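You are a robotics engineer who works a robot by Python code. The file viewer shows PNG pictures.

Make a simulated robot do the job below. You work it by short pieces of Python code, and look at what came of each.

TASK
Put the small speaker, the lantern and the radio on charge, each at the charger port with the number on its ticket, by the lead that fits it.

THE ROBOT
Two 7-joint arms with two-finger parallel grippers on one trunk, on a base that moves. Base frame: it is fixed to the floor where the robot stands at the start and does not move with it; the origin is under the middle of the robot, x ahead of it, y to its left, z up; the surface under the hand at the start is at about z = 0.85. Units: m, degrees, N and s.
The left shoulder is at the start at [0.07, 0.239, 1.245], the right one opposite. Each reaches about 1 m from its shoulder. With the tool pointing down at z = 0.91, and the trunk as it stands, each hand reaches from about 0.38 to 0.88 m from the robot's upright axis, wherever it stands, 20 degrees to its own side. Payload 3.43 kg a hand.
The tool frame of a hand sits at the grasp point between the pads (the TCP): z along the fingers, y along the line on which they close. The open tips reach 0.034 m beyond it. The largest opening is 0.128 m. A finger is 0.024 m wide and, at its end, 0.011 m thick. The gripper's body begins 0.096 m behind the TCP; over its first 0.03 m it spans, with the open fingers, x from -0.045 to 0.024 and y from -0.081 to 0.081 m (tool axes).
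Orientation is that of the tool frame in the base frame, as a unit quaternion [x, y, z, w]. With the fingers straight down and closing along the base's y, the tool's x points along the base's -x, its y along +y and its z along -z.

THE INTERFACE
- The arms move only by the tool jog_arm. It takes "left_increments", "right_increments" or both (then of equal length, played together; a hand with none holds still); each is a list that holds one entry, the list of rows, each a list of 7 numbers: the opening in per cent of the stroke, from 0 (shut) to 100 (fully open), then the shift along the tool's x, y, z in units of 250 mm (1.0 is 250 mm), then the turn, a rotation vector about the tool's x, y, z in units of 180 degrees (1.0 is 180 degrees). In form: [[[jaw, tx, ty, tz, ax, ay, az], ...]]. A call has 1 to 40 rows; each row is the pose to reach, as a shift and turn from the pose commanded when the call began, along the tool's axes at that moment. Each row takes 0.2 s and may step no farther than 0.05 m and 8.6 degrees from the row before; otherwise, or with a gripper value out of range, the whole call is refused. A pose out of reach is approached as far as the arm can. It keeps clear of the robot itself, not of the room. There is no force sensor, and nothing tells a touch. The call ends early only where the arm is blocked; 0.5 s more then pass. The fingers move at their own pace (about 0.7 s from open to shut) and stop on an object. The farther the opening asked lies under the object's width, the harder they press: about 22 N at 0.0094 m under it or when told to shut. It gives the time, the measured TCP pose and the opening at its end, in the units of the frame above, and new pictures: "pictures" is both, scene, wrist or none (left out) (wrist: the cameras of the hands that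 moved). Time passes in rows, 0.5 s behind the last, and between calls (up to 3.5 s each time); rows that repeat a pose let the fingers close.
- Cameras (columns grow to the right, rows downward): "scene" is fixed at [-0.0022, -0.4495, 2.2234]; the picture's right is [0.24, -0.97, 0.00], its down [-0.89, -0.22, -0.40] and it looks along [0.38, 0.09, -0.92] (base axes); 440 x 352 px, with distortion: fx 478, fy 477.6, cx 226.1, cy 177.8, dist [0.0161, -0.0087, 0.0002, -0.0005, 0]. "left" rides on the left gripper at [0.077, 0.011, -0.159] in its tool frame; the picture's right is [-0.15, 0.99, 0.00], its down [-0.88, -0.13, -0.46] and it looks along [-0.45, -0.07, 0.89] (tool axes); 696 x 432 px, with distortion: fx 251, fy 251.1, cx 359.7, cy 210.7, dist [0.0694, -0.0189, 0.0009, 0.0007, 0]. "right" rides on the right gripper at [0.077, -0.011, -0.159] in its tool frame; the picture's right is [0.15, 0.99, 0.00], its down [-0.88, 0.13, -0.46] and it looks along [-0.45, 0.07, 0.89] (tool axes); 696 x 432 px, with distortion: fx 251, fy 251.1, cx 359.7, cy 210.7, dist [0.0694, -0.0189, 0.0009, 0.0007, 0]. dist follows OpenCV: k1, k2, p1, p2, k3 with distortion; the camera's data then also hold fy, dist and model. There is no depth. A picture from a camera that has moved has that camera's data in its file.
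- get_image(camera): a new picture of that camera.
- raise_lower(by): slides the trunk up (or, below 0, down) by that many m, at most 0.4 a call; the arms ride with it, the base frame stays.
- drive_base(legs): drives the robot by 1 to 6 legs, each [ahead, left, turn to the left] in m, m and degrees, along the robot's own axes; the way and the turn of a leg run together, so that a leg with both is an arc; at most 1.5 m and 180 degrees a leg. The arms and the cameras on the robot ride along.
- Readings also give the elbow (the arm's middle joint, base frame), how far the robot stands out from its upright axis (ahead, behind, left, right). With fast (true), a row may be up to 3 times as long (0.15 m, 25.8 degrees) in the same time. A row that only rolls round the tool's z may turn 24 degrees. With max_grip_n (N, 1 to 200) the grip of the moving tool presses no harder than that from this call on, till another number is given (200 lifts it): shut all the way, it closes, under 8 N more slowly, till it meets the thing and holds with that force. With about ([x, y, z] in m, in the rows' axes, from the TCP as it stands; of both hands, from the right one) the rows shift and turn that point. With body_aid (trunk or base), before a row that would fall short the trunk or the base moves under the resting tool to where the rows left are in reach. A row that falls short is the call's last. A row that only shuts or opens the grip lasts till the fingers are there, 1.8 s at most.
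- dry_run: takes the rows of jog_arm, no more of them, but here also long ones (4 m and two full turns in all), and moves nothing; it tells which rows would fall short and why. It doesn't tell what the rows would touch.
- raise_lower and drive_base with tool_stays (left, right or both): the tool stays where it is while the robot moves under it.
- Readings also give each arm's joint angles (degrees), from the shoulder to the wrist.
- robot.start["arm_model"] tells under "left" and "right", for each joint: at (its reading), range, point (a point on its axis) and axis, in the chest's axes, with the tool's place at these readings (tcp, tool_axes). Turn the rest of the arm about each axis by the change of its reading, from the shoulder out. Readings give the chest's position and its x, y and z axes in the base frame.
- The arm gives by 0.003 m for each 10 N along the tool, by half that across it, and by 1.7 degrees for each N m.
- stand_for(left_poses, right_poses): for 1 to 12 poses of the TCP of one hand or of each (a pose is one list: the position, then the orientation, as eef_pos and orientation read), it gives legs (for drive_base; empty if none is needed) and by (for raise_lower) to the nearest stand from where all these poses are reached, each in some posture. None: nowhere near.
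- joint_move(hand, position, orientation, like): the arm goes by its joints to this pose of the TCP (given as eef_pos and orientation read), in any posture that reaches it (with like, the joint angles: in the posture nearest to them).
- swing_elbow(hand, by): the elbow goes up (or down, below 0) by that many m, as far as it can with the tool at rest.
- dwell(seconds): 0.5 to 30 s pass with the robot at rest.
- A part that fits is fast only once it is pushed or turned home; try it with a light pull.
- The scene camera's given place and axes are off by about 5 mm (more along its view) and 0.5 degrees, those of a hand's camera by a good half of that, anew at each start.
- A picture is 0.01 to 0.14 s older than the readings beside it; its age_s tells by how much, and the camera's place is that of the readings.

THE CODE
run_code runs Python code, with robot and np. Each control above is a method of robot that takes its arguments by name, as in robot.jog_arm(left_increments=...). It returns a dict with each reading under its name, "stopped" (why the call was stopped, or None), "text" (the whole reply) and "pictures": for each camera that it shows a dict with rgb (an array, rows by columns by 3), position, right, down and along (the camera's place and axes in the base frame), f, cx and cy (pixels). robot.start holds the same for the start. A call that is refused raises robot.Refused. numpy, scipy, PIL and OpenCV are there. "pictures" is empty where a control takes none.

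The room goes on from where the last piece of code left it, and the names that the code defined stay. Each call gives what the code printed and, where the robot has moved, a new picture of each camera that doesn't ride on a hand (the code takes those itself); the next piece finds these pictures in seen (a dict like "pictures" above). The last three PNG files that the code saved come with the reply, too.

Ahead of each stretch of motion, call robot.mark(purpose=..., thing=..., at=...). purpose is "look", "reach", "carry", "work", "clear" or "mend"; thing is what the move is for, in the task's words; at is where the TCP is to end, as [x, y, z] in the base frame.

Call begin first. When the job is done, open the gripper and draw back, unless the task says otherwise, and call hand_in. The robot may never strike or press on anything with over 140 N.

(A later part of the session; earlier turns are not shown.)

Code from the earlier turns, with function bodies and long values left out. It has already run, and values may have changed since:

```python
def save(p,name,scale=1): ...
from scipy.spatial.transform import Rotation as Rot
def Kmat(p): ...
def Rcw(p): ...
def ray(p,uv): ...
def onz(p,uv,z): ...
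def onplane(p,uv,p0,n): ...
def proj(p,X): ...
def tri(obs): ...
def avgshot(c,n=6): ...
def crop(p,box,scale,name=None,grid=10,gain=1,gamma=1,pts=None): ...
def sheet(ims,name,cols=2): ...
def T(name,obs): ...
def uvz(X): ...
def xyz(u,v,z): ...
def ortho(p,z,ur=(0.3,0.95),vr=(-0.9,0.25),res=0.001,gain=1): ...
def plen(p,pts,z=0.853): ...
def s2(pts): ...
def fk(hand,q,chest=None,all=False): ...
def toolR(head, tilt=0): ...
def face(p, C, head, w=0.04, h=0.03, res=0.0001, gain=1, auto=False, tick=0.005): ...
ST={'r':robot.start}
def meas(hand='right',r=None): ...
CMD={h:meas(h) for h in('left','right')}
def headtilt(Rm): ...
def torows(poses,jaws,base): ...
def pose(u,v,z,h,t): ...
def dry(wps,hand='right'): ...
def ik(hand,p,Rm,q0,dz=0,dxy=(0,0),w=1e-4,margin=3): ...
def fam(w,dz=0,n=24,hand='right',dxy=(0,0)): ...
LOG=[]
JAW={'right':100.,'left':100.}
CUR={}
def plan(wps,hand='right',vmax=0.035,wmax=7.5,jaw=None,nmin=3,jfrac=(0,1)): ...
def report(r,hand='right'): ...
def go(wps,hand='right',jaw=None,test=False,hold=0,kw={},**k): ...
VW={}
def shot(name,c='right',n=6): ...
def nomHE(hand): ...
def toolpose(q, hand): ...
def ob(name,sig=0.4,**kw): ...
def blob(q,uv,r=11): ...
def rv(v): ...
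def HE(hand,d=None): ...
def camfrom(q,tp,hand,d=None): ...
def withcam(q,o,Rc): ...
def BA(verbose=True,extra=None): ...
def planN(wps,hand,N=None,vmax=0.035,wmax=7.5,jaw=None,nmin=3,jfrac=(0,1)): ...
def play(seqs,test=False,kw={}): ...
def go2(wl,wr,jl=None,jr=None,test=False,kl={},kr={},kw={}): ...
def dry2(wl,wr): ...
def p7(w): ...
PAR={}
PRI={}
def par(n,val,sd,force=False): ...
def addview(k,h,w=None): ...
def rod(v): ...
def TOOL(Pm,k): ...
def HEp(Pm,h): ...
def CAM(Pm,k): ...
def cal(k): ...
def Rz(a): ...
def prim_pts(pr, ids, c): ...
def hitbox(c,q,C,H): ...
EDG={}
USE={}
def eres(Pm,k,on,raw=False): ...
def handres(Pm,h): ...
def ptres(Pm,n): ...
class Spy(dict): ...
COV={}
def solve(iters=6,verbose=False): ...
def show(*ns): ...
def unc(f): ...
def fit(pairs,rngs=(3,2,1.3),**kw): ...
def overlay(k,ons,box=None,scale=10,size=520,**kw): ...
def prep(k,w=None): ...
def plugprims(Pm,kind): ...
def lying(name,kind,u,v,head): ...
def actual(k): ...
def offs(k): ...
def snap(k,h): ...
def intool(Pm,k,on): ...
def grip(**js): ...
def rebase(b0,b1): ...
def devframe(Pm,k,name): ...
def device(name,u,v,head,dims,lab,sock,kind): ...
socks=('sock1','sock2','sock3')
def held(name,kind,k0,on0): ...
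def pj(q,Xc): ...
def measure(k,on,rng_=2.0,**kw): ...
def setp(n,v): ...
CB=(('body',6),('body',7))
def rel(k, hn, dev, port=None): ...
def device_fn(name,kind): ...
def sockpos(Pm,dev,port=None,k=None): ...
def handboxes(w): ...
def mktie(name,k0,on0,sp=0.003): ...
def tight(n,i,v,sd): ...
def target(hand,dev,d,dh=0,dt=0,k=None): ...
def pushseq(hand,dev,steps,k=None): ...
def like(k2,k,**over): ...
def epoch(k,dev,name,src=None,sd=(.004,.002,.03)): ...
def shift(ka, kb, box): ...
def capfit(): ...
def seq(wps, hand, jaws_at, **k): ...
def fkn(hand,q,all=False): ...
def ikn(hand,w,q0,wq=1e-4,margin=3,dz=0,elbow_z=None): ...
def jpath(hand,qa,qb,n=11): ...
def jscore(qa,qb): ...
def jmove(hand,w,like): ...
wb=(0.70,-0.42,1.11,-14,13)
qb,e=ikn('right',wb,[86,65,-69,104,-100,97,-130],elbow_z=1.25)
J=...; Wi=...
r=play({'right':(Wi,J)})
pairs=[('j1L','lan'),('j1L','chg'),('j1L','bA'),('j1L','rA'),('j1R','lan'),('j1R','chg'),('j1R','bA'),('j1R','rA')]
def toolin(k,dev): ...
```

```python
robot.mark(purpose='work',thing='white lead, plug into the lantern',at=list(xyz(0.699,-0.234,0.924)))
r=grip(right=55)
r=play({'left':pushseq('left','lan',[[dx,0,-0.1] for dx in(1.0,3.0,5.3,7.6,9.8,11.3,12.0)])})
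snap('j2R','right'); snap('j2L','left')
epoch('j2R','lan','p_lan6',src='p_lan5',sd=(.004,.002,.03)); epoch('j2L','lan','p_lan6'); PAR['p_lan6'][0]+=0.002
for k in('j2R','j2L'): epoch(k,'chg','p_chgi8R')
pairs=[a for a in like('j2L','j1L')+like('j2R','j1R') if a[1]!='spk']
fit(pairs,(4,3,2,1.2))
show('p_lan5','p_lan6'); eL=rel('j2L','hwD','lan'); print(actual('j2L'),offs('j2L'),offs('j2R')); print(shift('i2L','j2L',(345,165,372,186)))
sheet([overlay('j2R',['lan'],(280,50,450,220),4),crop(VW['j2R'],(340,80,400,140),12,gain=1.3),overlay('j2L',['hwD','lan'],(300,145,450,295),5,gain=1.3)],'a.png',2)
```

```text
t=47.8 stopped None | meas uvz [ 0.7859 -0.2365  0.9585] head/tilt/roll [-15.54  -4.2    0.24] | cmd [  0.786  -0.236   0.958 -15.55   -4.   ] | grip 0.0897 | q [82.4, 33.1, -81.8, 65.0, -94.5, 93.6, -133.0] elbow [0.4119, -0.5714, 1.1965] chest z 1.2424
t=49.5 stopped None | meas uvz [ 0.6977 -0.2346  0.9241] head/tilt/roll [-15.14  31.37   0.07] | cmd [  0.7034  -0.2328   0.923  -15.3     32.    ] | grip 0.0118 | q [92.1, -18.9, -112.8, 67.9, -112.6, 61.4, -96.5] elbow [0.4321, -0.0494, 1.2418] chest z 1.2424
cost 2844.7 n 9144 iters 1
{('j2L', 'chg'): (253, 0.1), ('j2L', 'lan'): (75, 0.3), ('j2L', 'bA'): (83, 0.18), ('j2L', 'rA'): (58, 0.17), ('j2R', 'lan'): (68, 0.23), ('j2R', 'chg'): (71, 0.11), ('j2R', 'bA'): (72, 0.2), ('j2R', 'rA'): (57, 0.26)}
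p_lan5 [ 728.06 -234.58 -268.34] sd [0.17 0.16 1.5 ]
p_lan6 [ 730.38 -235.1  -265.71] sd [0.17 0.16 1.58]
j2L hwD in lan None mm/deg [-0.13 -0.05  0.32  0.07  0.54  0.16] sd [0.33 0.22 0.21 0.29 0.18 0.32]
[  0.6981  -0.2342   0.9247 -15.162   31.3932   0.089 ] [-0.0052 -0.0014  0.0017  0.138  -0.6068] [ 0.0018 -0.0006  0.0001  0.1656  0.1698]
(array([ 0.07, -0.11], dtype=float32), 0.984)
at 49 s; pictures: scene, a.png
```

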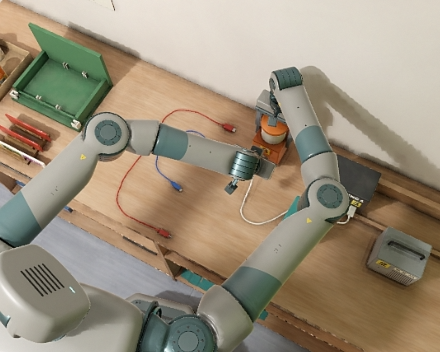

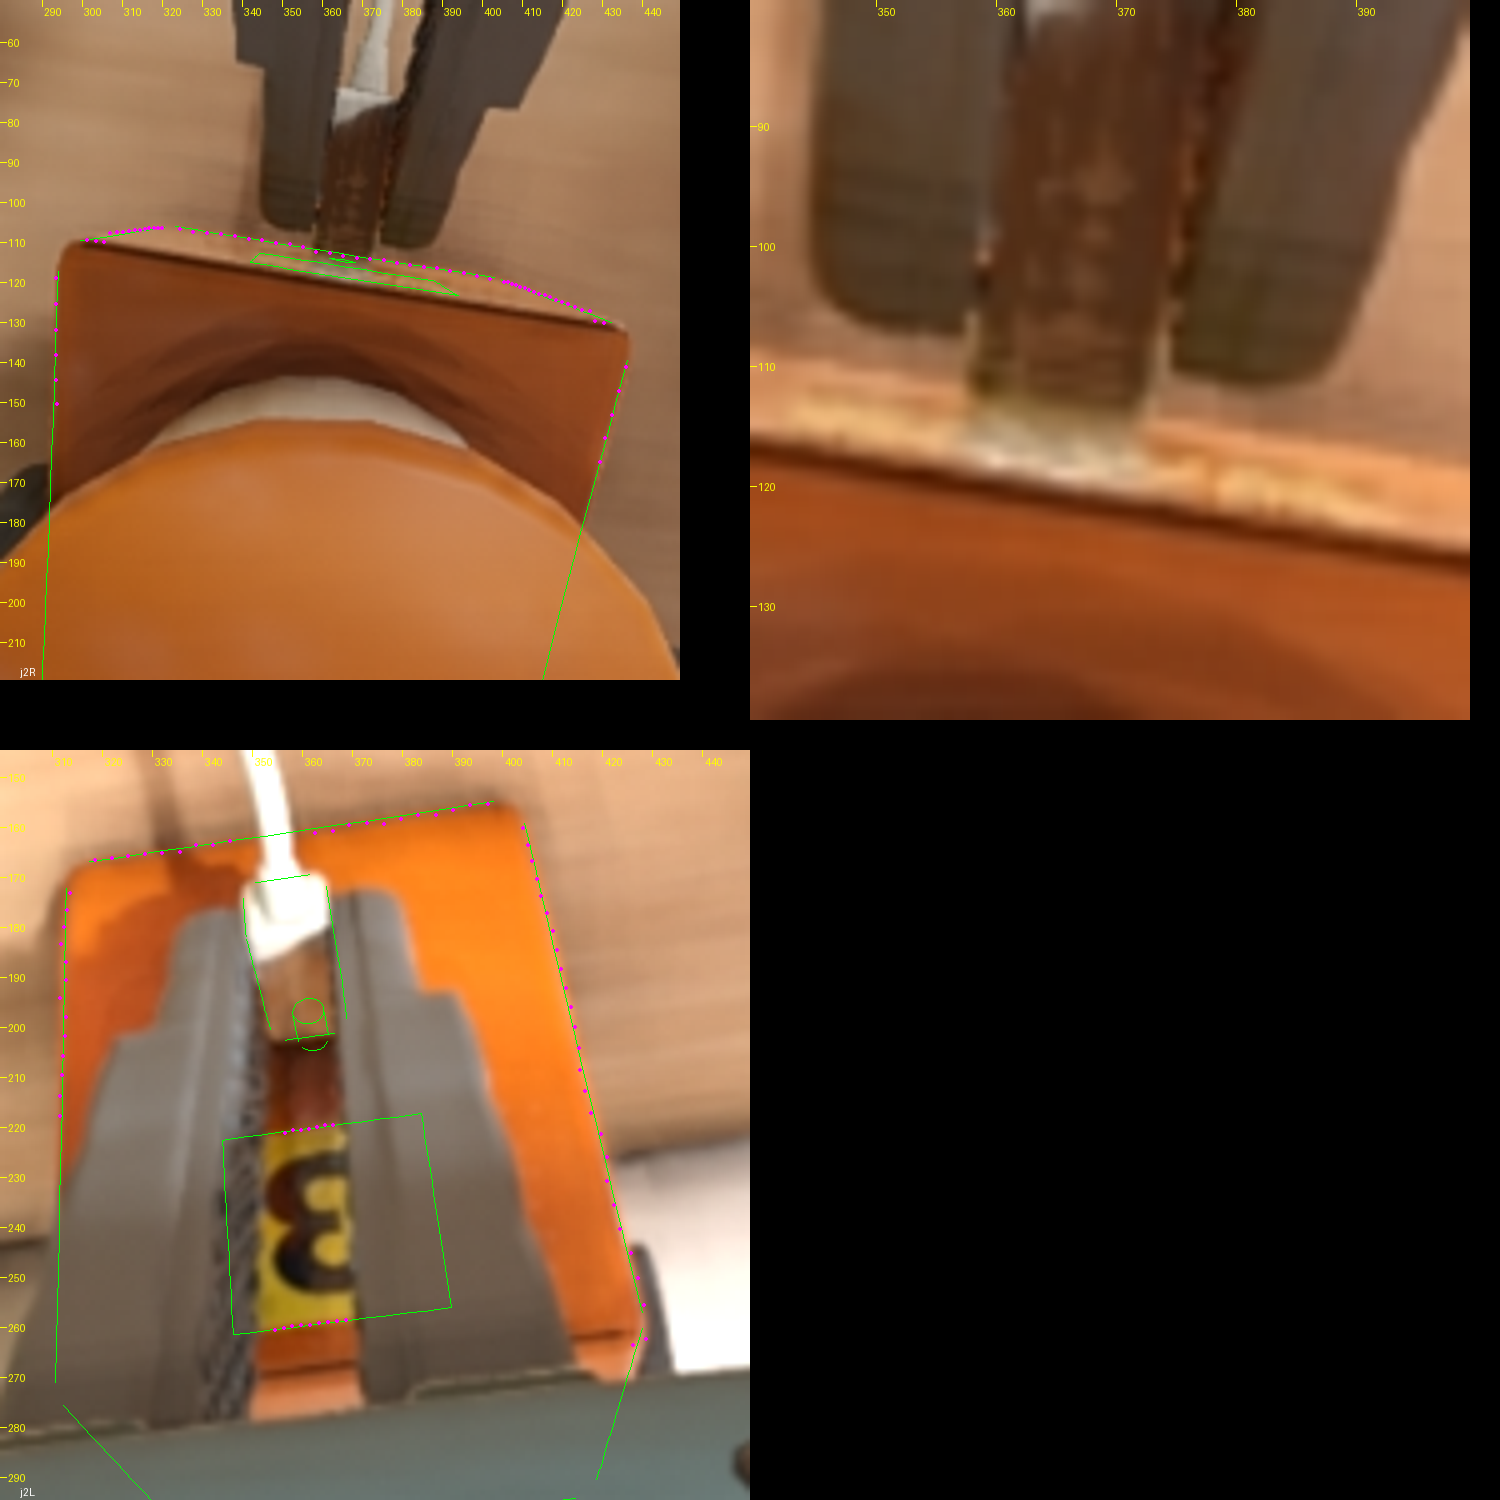

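```python
r=play({'left':pushseq('left','lan',[[dx,0,0] for dx in(1.2,2.8,4.0,4.5)])})
snap('j3R','right'); snap('j3L','left')
epoch('j3R','lan','p_lan7',src='p_lan6',sd=(.004,.002,.03)); epoch('j3L','lan','p_lan7'); PAR['p_lan7'][0]+=0.001
for k in('j3R','j3L'): epoch(k,'chg','p_chgi8R')
pairs=like('j3L','j2L')+like('j3R','j2R'); pairs=[a for a in pairs if a[1]!='spk']
fit(pairs,(3,2,1.2))
show('p_lan7'); eL=rel('j3L','hwD','lan'); print(offs('j3L'),offs('j3R'))
print('label in left cam',shift('j2L','j3L',(352,212,370,262)),'plug in left',shift('j2L','j3L',(345,165,372,186)))
print('right cam: fingers',shift('j2R','j3R',(340,92,395,110)),'lantern',shift('j2R','j3R',(285,100,340,160)),'plug rear',shift('j2R','j3R',(360,66,382,82)))
sheet([crop(VW['j2R'],(340,65,400,125),12,gain=1.3),crop(VW['j3R'],(340,65,400,125),12,gain=1.3)],'a.png',2)
```

```text
t=50.4 stopped None | meas uvz [ 0.7001 -0.2345  0.9252] head/tilt/roll [-15.28  31.02  -0.05] | cmd [  0.7079  -0.2329   0.923  -15.3     32.    ] | grip 0.0118 | q [92.0, -19.0, -112.7, 67.2, -112.2, 61.2, -97.3] elbow [0.434, -0.0509, 1.2412] chest z 1.2424
cost 3126.9 n 9880 iters 3
{('j3L', 'chg'): (251, 0.1), ('j3L', 'lan'): (76, 0.35), ('j3L', 'bA'): (84, 0.22), ('j3L', 'rA'): (60, 0.18), ('j3R', 'lan'): (66, 0.33), ('j3R', 'chg'): (71, 0.1), ('j3R', 'bA'): (72, 0.21), ('j3R', 'rA'): (56, 0.18)}
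p_lan7 [ 732.75 -235.77 -265.28] sd [0.17 0.15 1.74]
j3L hwD in lan None mm/deg [-0.32 -0.07  0.35  0.03  0.84 -0.01] sd [0.33 0.22 0.21 0.29 0.18 0.32]
[-0.0074 -0.0019  0.0019 -0.0155 -0.9075] [ 0.0033 -0.0013  0.0006  0.1031  0.7151]
label in left cam (array([-0.12, -0.25], dtype=float32), 0.989) plug in left (array([0.02, 0.04], dtype=float32), 0.999)
right cam: fingers (array([0.08, 0.11], dtype=float32), 0.986) lantern (array([-0.03,  0.04], dtype=float32), 0.998) plug rear (array([0.06, 0.2 ], dtype=float32), 0.995)
at 50 s; pictures: scene, a.png
```

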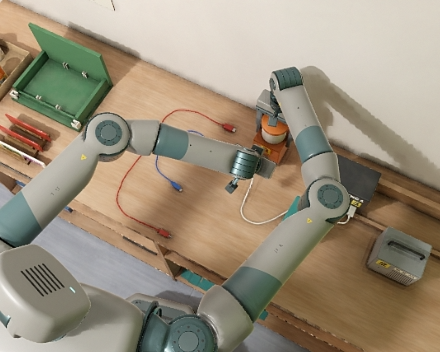

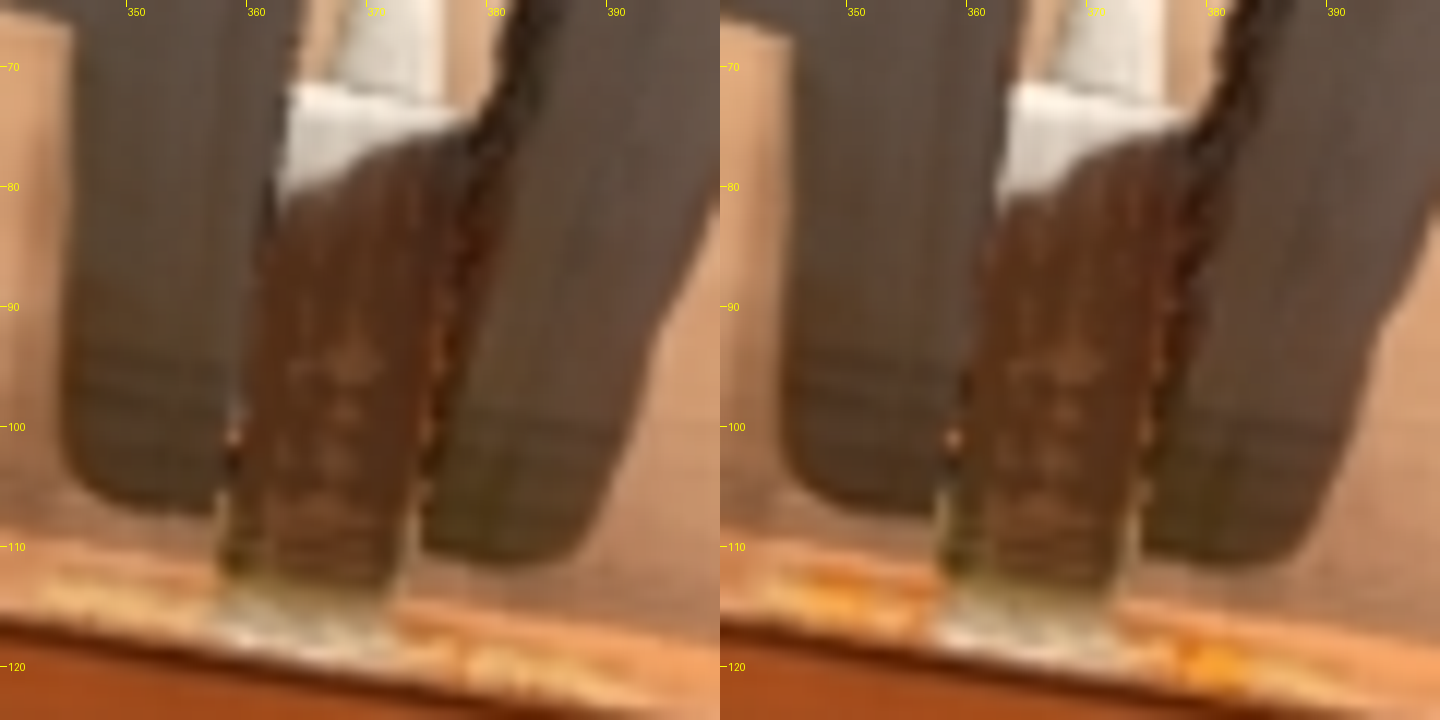

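```python
r=play({'left':pushseq('left','lan',[[dx,0,dz] for dx,dz in((-1.5,0),(-4.5,.2),(-7.5,.4),(-10.0,.5),(-11.0,.5))])})
snap('j4R','right'); snap('j4L','left')
epoch('j4R','lan','p_lan8',src='p_lan6',sd=(.004,.002,.03)); epoch('j4L','lan','p_lan8')
for k in('j4R','j4L'): epoch(k,'chg','p_chgi8R')
pairs=[a for a in like('j4L','j3L')+like('j4R','j3R') if a[1]!='spk']
fit(pairs,(3,2,1.2))
show('p_lan8'); eL=rel('j4L','hwD','lan'); print(offs('j4L'),offs('j4R'))
print('label in left cam',shift('j3L','j4L',(352,212,370,262)),'right cam: lantern',shift('j3R','j4R',(285,100,340,160)),'plug rear',shift('j3R','j4R',(360,66,382,82)))
O,Ro=devframe(PAR,'j4R','lan'); print('plug rear edge in the lantern frame',Ro.T@(onz(cal('j4R'),(370,73.2),0.9002)-O))
S5=snap('S5','scene')
sheet([crop(VW['j4R'],(340,65,400,125),12,gain=1.3),ortho(cal('S5'),0.852,(0.35,0.9),(-0.65,0.15),0.001)],'a.png',2)
```

```text
t=51.7 stopped None | meas uvz [ 0.6966 -0.2341  0.9246] head/tilt/roll [-15.35  31.88  -0.16] | cmd [  0.6969  -0.2327   0.9235 -15.3     32.    ] | grip 0.0118 | q [92.3, -18.4, -113.0, 69.4, -113.7, 61.3, -95.0] elbow [0.4353, -0.0471, 1.2469] chest z 1.2424
cost 3353.3 n 10608 iters 4
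{('j4L', 'chg'): (258, 0.08), ('j4L', 'lan'): (75, 0.25), ('j4L', 'bA'): (78, 0.14), ('j4L', 'rA'): (61, 0.15), ('j4R', 'lan'): (57, 0.44), ('j4R', 'chg'): (71, 0.11), ('j4R', 'bA'): (71, 0.17), ('j4R', 'rA'): (57, 0.15)}
p_lan8 [ 729.32 -234.27 -284.54] sd [0.16 0.15 1.89]
j4L hwD in lan None mm/deg [-1.24 -0.12  0.44 -0.13  0.06  1.1 ] sd [0.33 0.22 0.2  0.29 0.18 0.32]
[-0.0011 -0.0005  0.001  -0.0305 -0.129 ] [-0.0002 -0.     -0.0002  0.1246 -0.0925]
label in left cam (array([0.04, 0.62], dtype=float32), 0.984) right cam: lantern (array([-0.1 , -0.07], dtype=float32), 0.993) plug rear (array([ 0.19, -0.35], dtype=float32), 0.966)
plug rear edge in the lantern frame [-0.0306 -0.0018  0.0508]
at 52 s; pictures: scene, a.png
```

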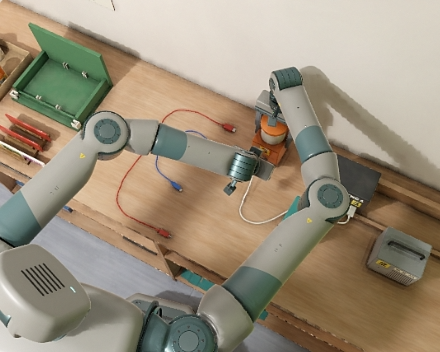

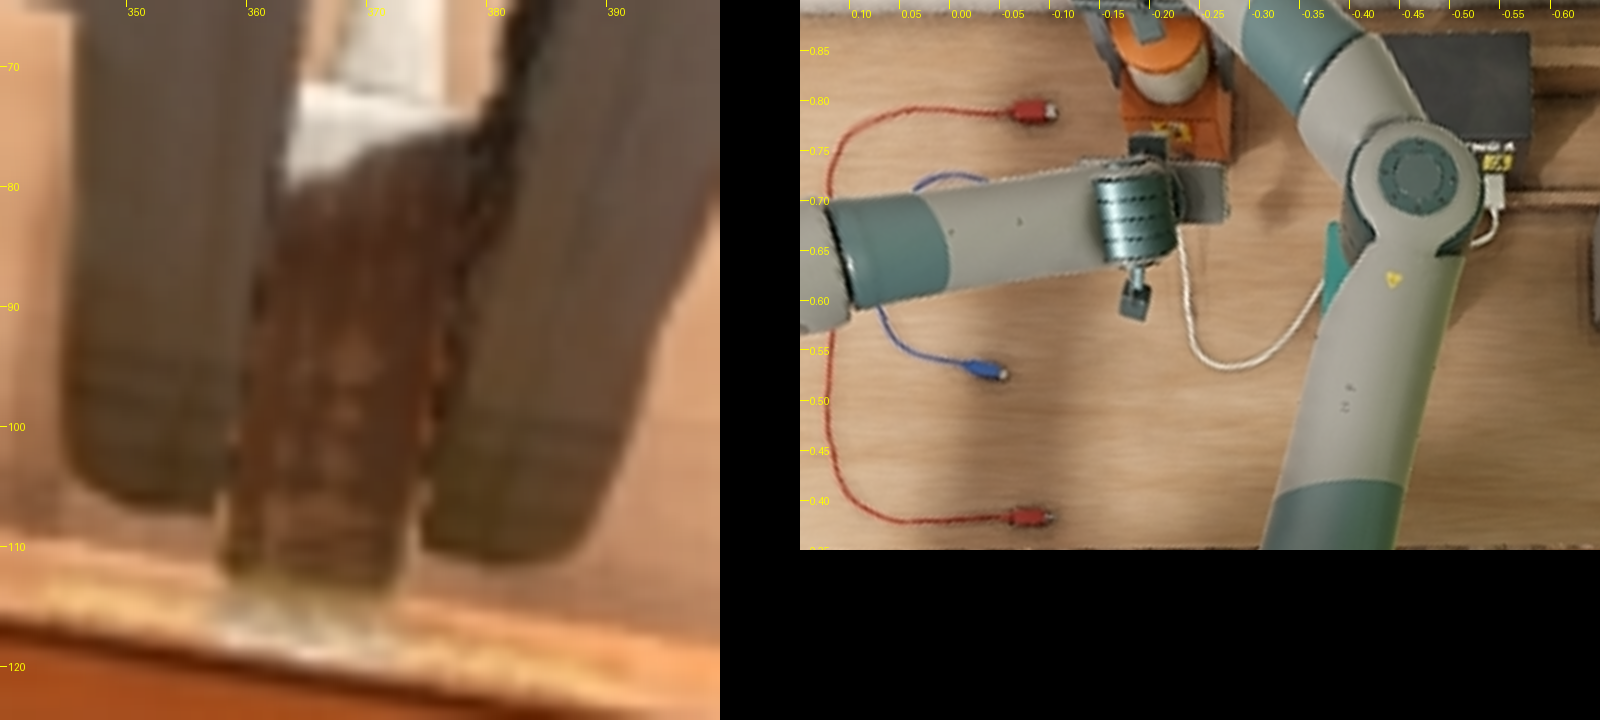

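```python
def grasp_pose(name,tilt,back,clear=0.0018):
    u,v,a=PAR['p_'+name]; f=uvz([np.cos(a),np.sin(a),0]); t=np.radians(tilt)
    return np.array([u-back*f[0],v-back*f[1],PAR['ztab'][0]+0.034*np.cos(t)+0.012*np.sin(t)+clear,np.degrees(a),tilt])
def freeze(keep=()):
    # fold the past pictures into priors, so that later fits stay quick
    sd=np.sqrt(np.diag(COV['C']))
    for k in list(PAR):
        if k in COV['ix']:
            s=sd[COV['ix'][k]]; PRI[k]=(PAR[k].copy(),np.where(PRI[k][1]<2e-6,1e-6,np.maximum(s*0.6,2.5e-6)))
for a in [a for a in EDG if a[0] in('i3R','i4R','i5R','i6R','i7R','i3L','i4L','j2R','j2L','j3R','j3L','j4R','j4L')]: del EDG[a]
solve(3)
g=grasp_pose('bA',15,0.0272); g[3]-=360; print(g)
gc=g-np.array([-0.0005,0.0,-0.0003,0,0])
wr=[(0.786,-0.236,1.085,-15.55,-4),(0.745,-0.135,1.095,-62,6),(gc[0],gc[1],0.985,gc[3]+4,15),tuple(gc)]
wl=[(0.665,-0.232,0.975,-15.3,32),(0.58,-0.12,1.08,10,25),(0.45,0.2,1.15,45,15)]
JAW['right']=100; JAW['left']=22
WR,JR=seq(wr,'right',[(0,100),(0.3,100),(0.6,26),(1,26)],vmax=0.03)
WL,JL=planN(wl,'left'); n=len(WR)-len(WL); print(len(WR),len(WL))
WL=np.r_[WL,[WL[-1]]*n]; JL=np.r_[JL,[JL[-1]]*n]
play({'left':(WL,JL),'right':(WR,JR)},test=True)
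```

```text
[   0.7111   -0.0671    0.887  -117.1604   15.    ]
24 20
24 rows: every row is in reach
at 52 s; pictures: scene
```

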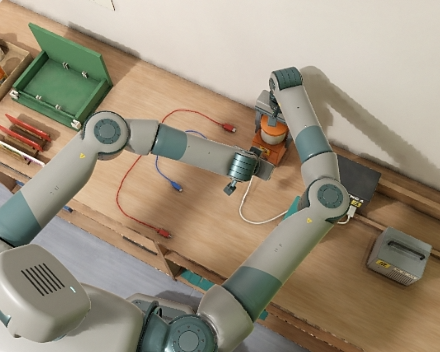

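```python
robot.mark(purpose='clear',thing='lantern and its plug',at=list(xyz(0.786,-0.236,1.085)))
r=grip(left=22,right=100)
robot.mark(purpose='reach',thing='blue lead, charger plug',at=list(xyz(*g[:3])))
r=play({'left':(WL,JL),'right':(WR,JR)})
snap('bA1','right'); snap('k1L','left'); snap('S6','scene')
save(VW['bA1'],'a.png',2); save(VW['S6'],'b.png',3)
```

```text
t=52.4 stopped None | meas uvz [ 0.6953 -0.2334  0.924 ] head/tilt/roll [-15.5   32.2    0.17] | cmd [  0.6969  -0.2327   0.9235 -15.3     32.    ] | grip 0.028 | q [92.4, -18.4, -113.3, 69.7, -114.1, 61.4, -94.5] elbow [0.4346, -0.0461, 1.2461] chest z 1.2424
t=52.4 stopped None | meas uvz [ 0.7859 -0.2358  0.9578] head/tilt/roll [-15.43  -4.31   0.23] | cmd [  0.786  -0.236   0.958 -15.55   -4.   ] | grip 0.128 | q [82.4, 33.1, -81.8, 64.8, -94.5, 93.6, -133.2] elbow [0.4118, -0.5684, 1.1978] chest z 1.2424
t=58.3 stopped None | meas uvz [0.4482 0.2008 1.1508] head/tilt/roll [45.05 15.   -0.13] | cmd [ 0.45  0.2   1.15 45.   15.  ] | grip 0.028 | q [118.6, 40.1, -102.2, 123.7, -80.8, 92.4, -54.7] elbow [0.3441, 0.3689, 1.4077] chest z 1.2446
t=58.3 stopped None | meas uvz [ 0.7122 -0.0665  0.8875] head/tilt/roll [-117.11   14.98    0.27] | cmd [   0.7116   -0.0671    0.8873 -117.1604   15.    ] | grip 0.0336 | q [82.0, 11.4, -96.1, 60.5, -96.8, 94.0, -12.8] elbow [0.4592, -0.4154, 1.1839] chest z 1.2446
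at 58 s; pictures: scene, a.png, b.png
```

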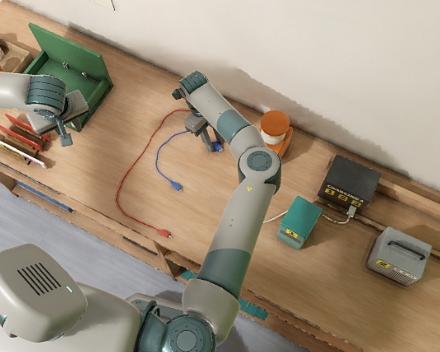

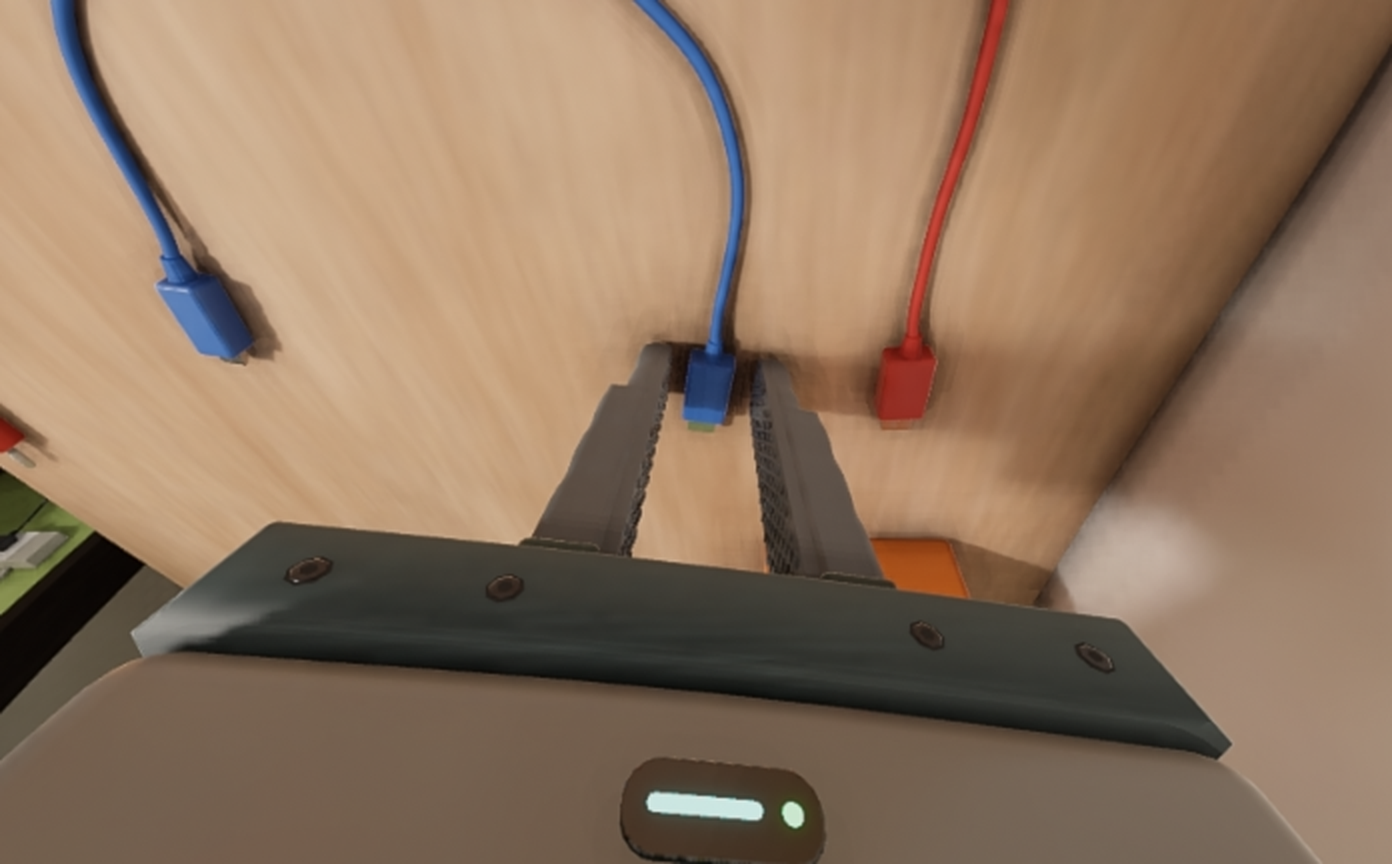

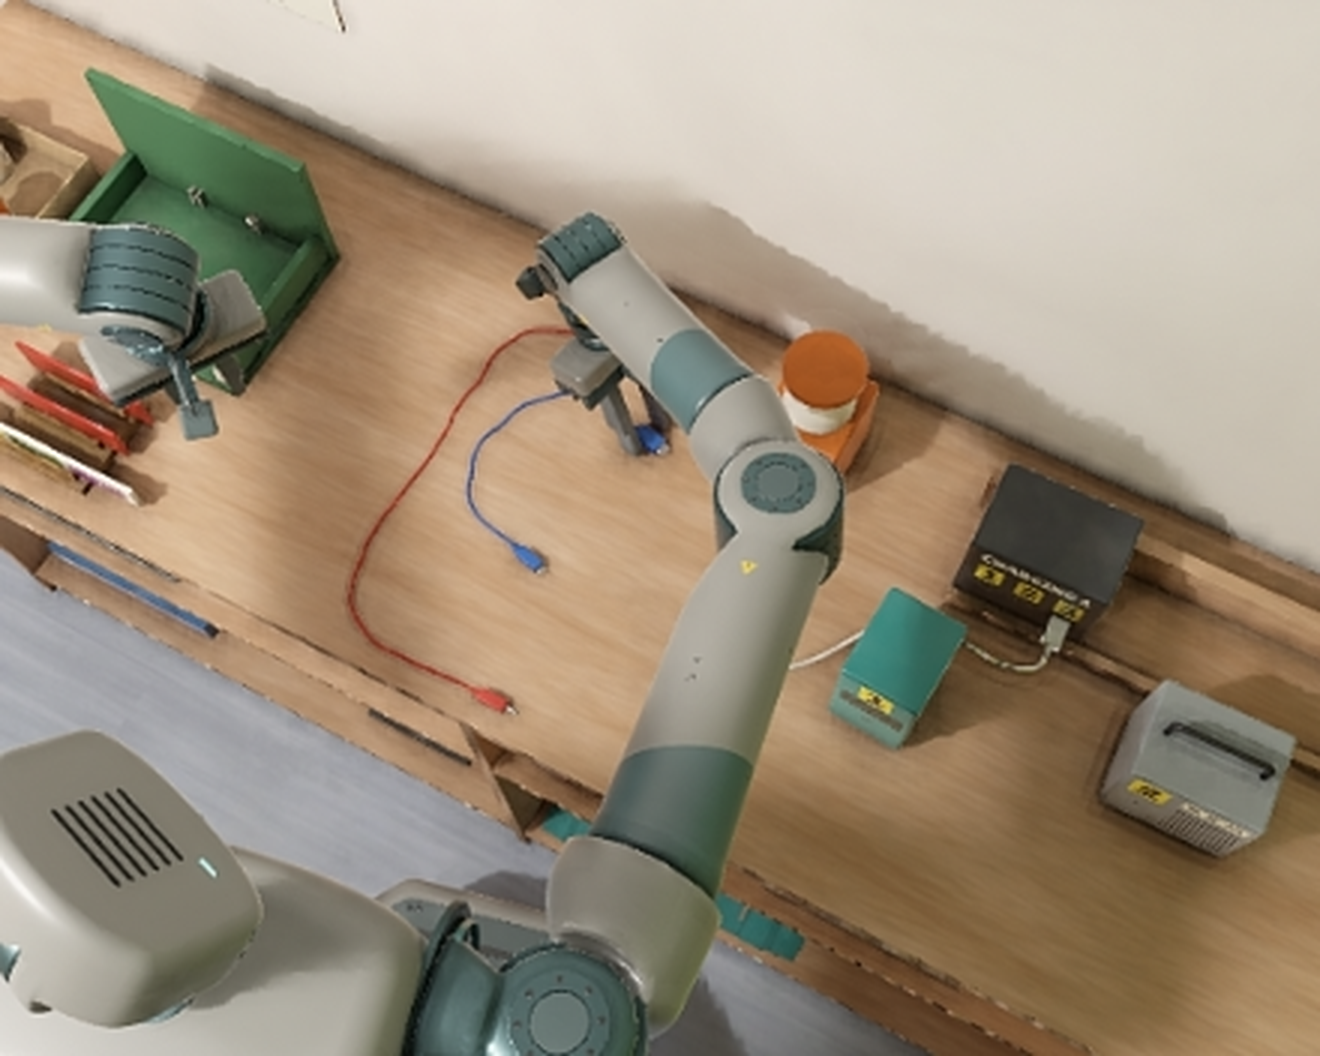

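```python
USE['bA1','rD']=((('tip',0),('tip',1)),())
fit([('bA1','bA'),('bA1','rA'),('bA1','bD')],(3,2,1.2)); print(offs('bA1'),unc(lambda Pm:intool(Pm,'bA1','bA')))
r=grip(right=0)
snap('bA2','right'); held('hbA','A','bA1','bA'); mktie('hbA','bA1','bA'); solve(3)
sheet([overlay('bA1',['bA'],(320,160,390,230),10,gain=1.3),overlay('bA2',['hbA'],(320,160,390,230),10,gain=1.3)],'a.png')
wr=[(0.695,-0.10,0.905,-130,15),(0.62,-0.165,0.91,-150,15),(0.52,-0.215,0.91,-145,15),(0.465,-0.30,0.91,-118,15),(0.462,-0.42,0.912,-100,15),(0.495,-0.505,0.925,-65,15),(0.575,-0.515,0.945,-22,15),(0.645,-0.49,0.95,-8,15),(0.665,-0.463,0.93,-13,15)]
go(wr,test=True)
```

```text
cost 1960.8 n 6036 iters 1
{('bA1', 'bA'): (64, 0.17), ('bA1', 'rA'): (67, 0.25), ('bA1', 'bD'): (64, 0.1)}
[ 0.0004  0.0006 -0.0004  0.0654  0.0894] (array([-0.0188, -0.0009,  0.0378]), array([0.0002, 0.0001, 0.0003]))
t=59.0 stopped None | meas uvz [ 0.7119 -0.0673  0.8883] head/tilt/roll [-117.11   15.08    0.21] | cmd [   0.7116   -0.0671    0.8873 -117.1604   15.    ] | grip 0.017 | q [82.0, 11.4, -96.1, 60.6, -96.8, 94.0, -12.8] elbow [0.4585, -0.4159, 1.1839] chest z 1.2446
32 rows: every row is in reach
at 59 s; pictures: scene, a.png
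```

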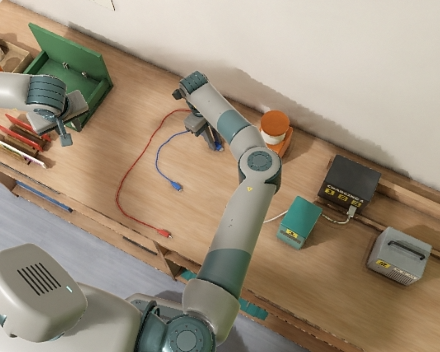

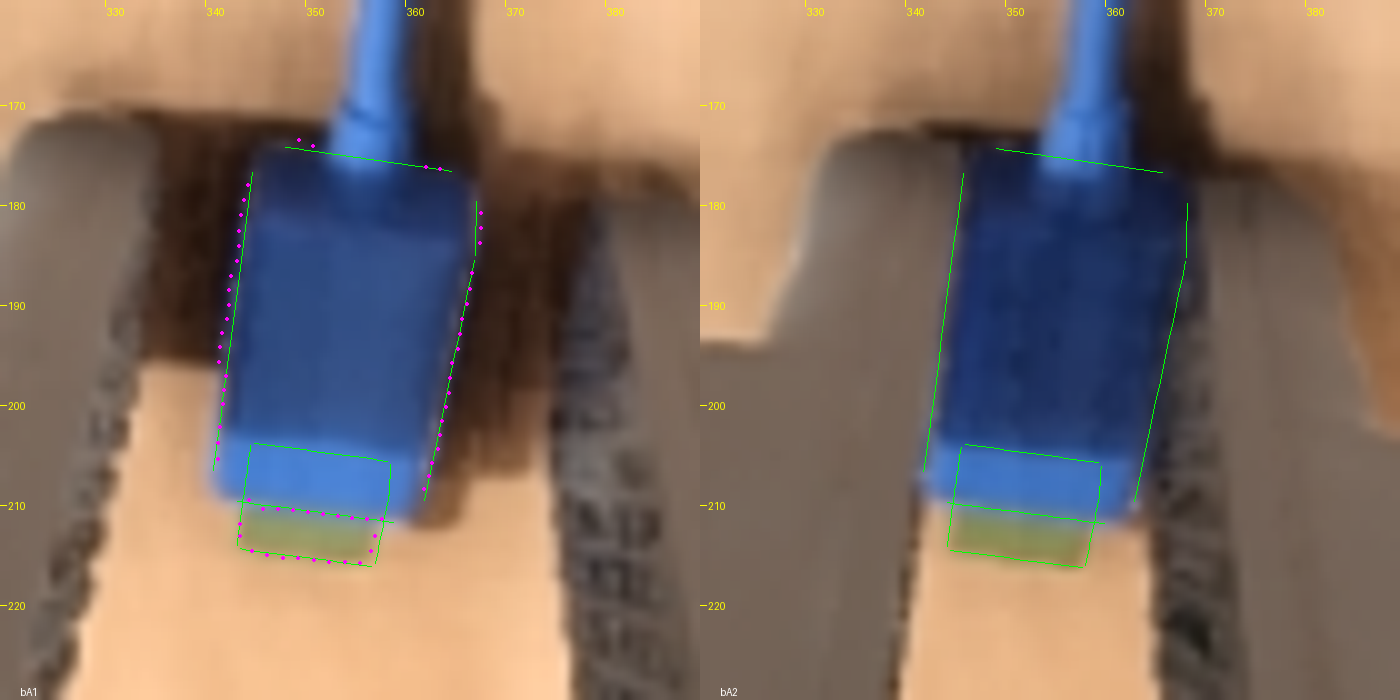

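```python
robot.mark(purpose='carry',thing='blue lead, to port 1',at=list(xyz(0.663,-0.4615,0.927)))
wr=[(0.695,-0.10,0.905,-130,15),(0.62,-0.165,0.91,-148,15),(0.52,-0.215,0.91,-143,15),(0.465,-0.30,0.91,-118,15),(0.462,-0.42,0.912,-100,15),(0.495,-0.505,0.925,-65,15),(0.575,-0.517,0.945,-25,15),(0.645,-0.506,0.95,-14,15),(0.662,-0.482,0.945,-13.2,15),(0.663,-0.4615,0.9272,-13.2,15.1)]
r=go(wr,vmax=0.03)
snap('m1R','right'); snap('S7','scene')
save(VW['m1R'],'a.png',2); save(VW['S7'],'b.png',3)
```

```text
t=66.7 stopped None | meas uvz [ 0.6635 -0.4651  0.9266] head/tilt/roll [-13.2   15.26   0.03] | cmd [  0.663   -0.4615   0.9272 -13.2     15.1   ] | grip 0.017 | q [84.0, 74.4, -97.2, 110.3, -108.8, 68.8, -126.4] elbow [0.1803, -0.7659, 1.2307] chest z 1.247
at 67 s; pictures: scene, a.png, b.png
```

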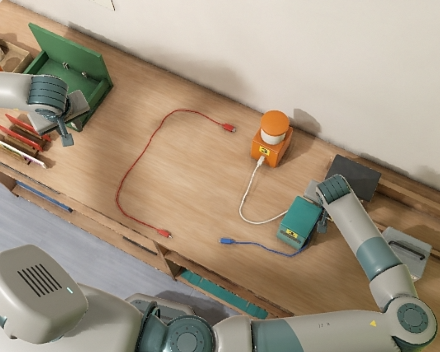

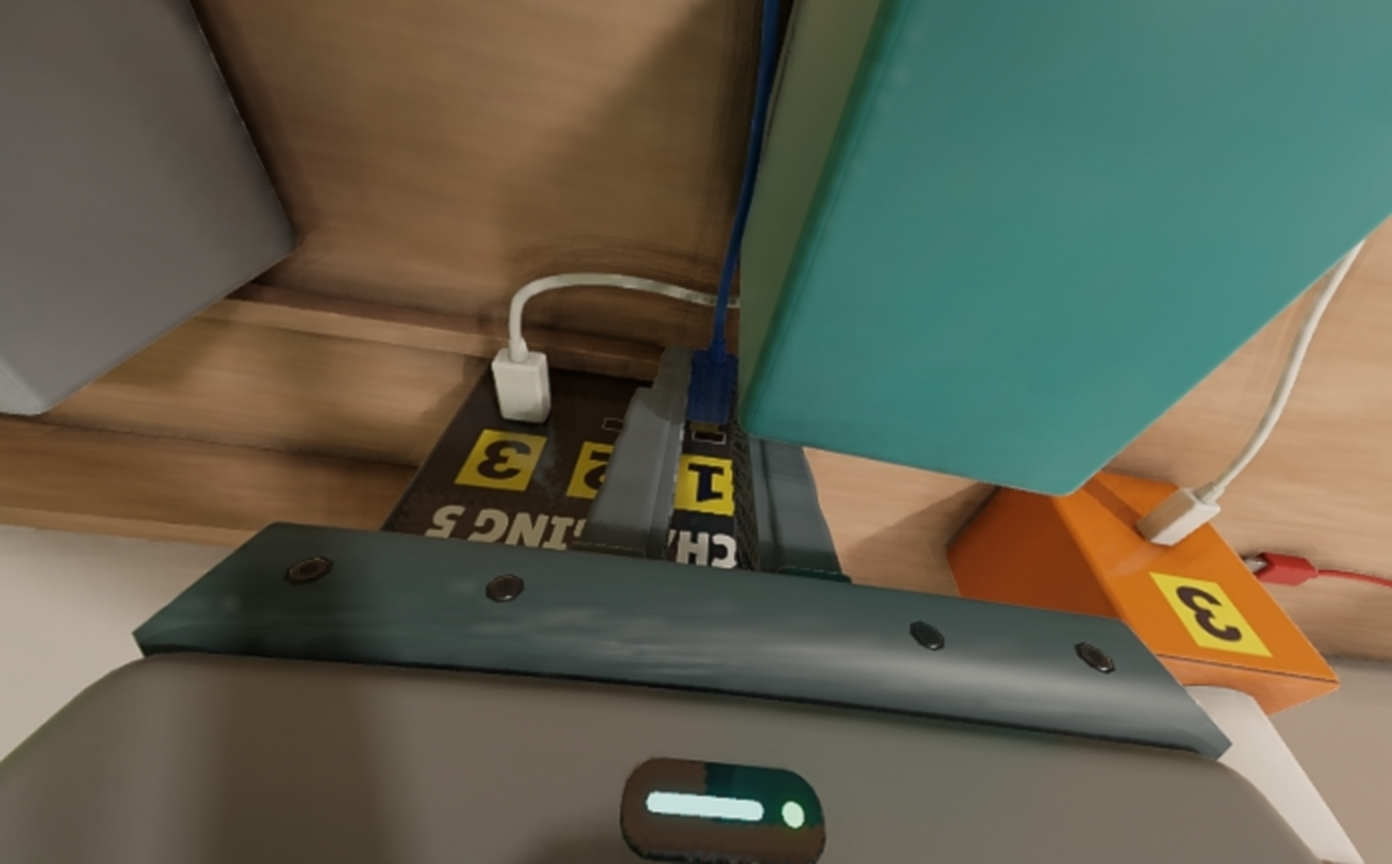

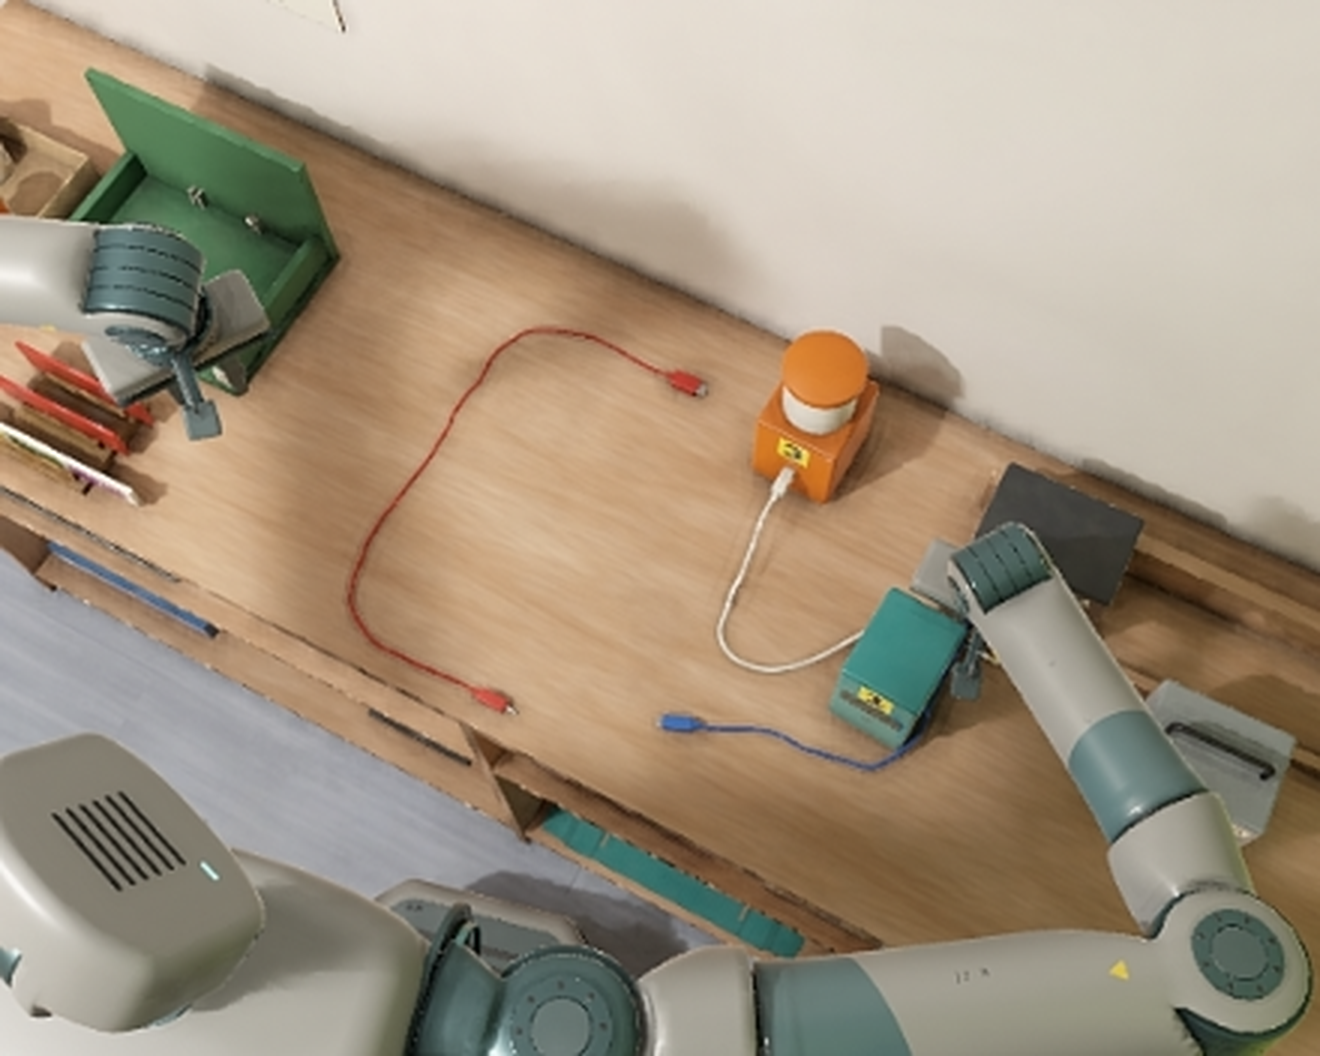

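```python
par('p_chg2',PAR['p_chgi8R'],[.001,.0005,.005]); epoch('m1R','chg','p_chg2'); epoch('j0R','chg','p_chg2')
par('p_lanF',[0.7293,-0.2347,-0.268],[.002,.002,.02]); epoch('m1R','lan','p_lanF')
USE['m1R','chg']=(CB,('spk','hbA')); USE['m1R','spk']=(('sock','lab'),()); USE['m1R','rad']=(('sock','lab'),()); USE['m1R','lan']=(('sock',),('spk',))
USE['j0R','chg']=(CB+('sock3',),('spk',)); USE['j0R','spk']=(('sock','lab'),()); USE['j0R','rad']=(('sock',),())
fit([('m1R','chg'),('m1R','spk'),('m1R','rad'),('m1R','lan'),('j0R','chg'),('j0R','spk'),('j0R','rad')],(4,3,2,1.2))
eR=rel('m1R','hbA','chg',1); print(actual('m1R'),offs('m1R')); show('p_chg2','p_spk','p_lanF','p_rad','dp_m1R')
print(shift('bA2','m1R',(340,168,366,186)))
sheet([overlay('m1R',['hbA','chg'],(320,165,390,245),10,gain=2.2),crop(VW['m1R'],(320,165,390,245),10,gain=2.2),overlay('m1R',['spk','chg','lan'],(180,0,696,380),2)],'a.png',3) if False else sheet([overlay('m1R',['hbA','chg'],(320,165,390,245),10,gain=2.2),crop(VW['m1R'],(320,165,390,245),10,gain=2.2)],'a.png',2)
overlay('m1R',['spk','chg','lan'],(180,0,696,380),3,gain=1.3).save('b.png')
```

```text
cost 2237.8 n 6990 iters 1
{('m1R', 'chg'): (195, 0.16), ('m1R', 'spk'): (78, 0.19), ('m1R', 'rad'): (45, 0.1), ('m1R', 'lan'): (99, 0.08), ('j0R', 'chg'): (234, 0.12), ('j0R', 'spk'): (136, 0.14), ('j0R', 'rad'): (164, 0.11)}
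m1R hbA in chg 1 mm/deg [-13.88  -3.03   1.3    0.06  -0.24  -0.18] sd [0.34 0.32 0.19 0.29 0.18 0.35]
[  0.663   -0.4646   0.9269 -13.2281  15.326    0.0591] [-0.     -0.0031 -0.0003 -0.0281  0.226 ]
p_chg2 [ 705.58 -500.83 -227.74] sd [0.22 0.17 0.99]
p_spk [ 525.45 -416.3  -311.77] sd [0.17 0.16 0.77]
p_lanF [ 728.5  -234.09 -267.86] sd [0.25 0.29 2.13]
p_rad [ 572.52 -713.82 -223.07] sd [0.29 0.26 0.9 ]
dp_m1R [-0.24  1.02  1.06 -0.11 -0.41 -0.66] sd [0.19 0.17 0.15 0.48 0.54 0.52]
(array([4.81, 3.28], dtype=float32), 0.674)
at 67 s; pictures: a.png, b.png
```

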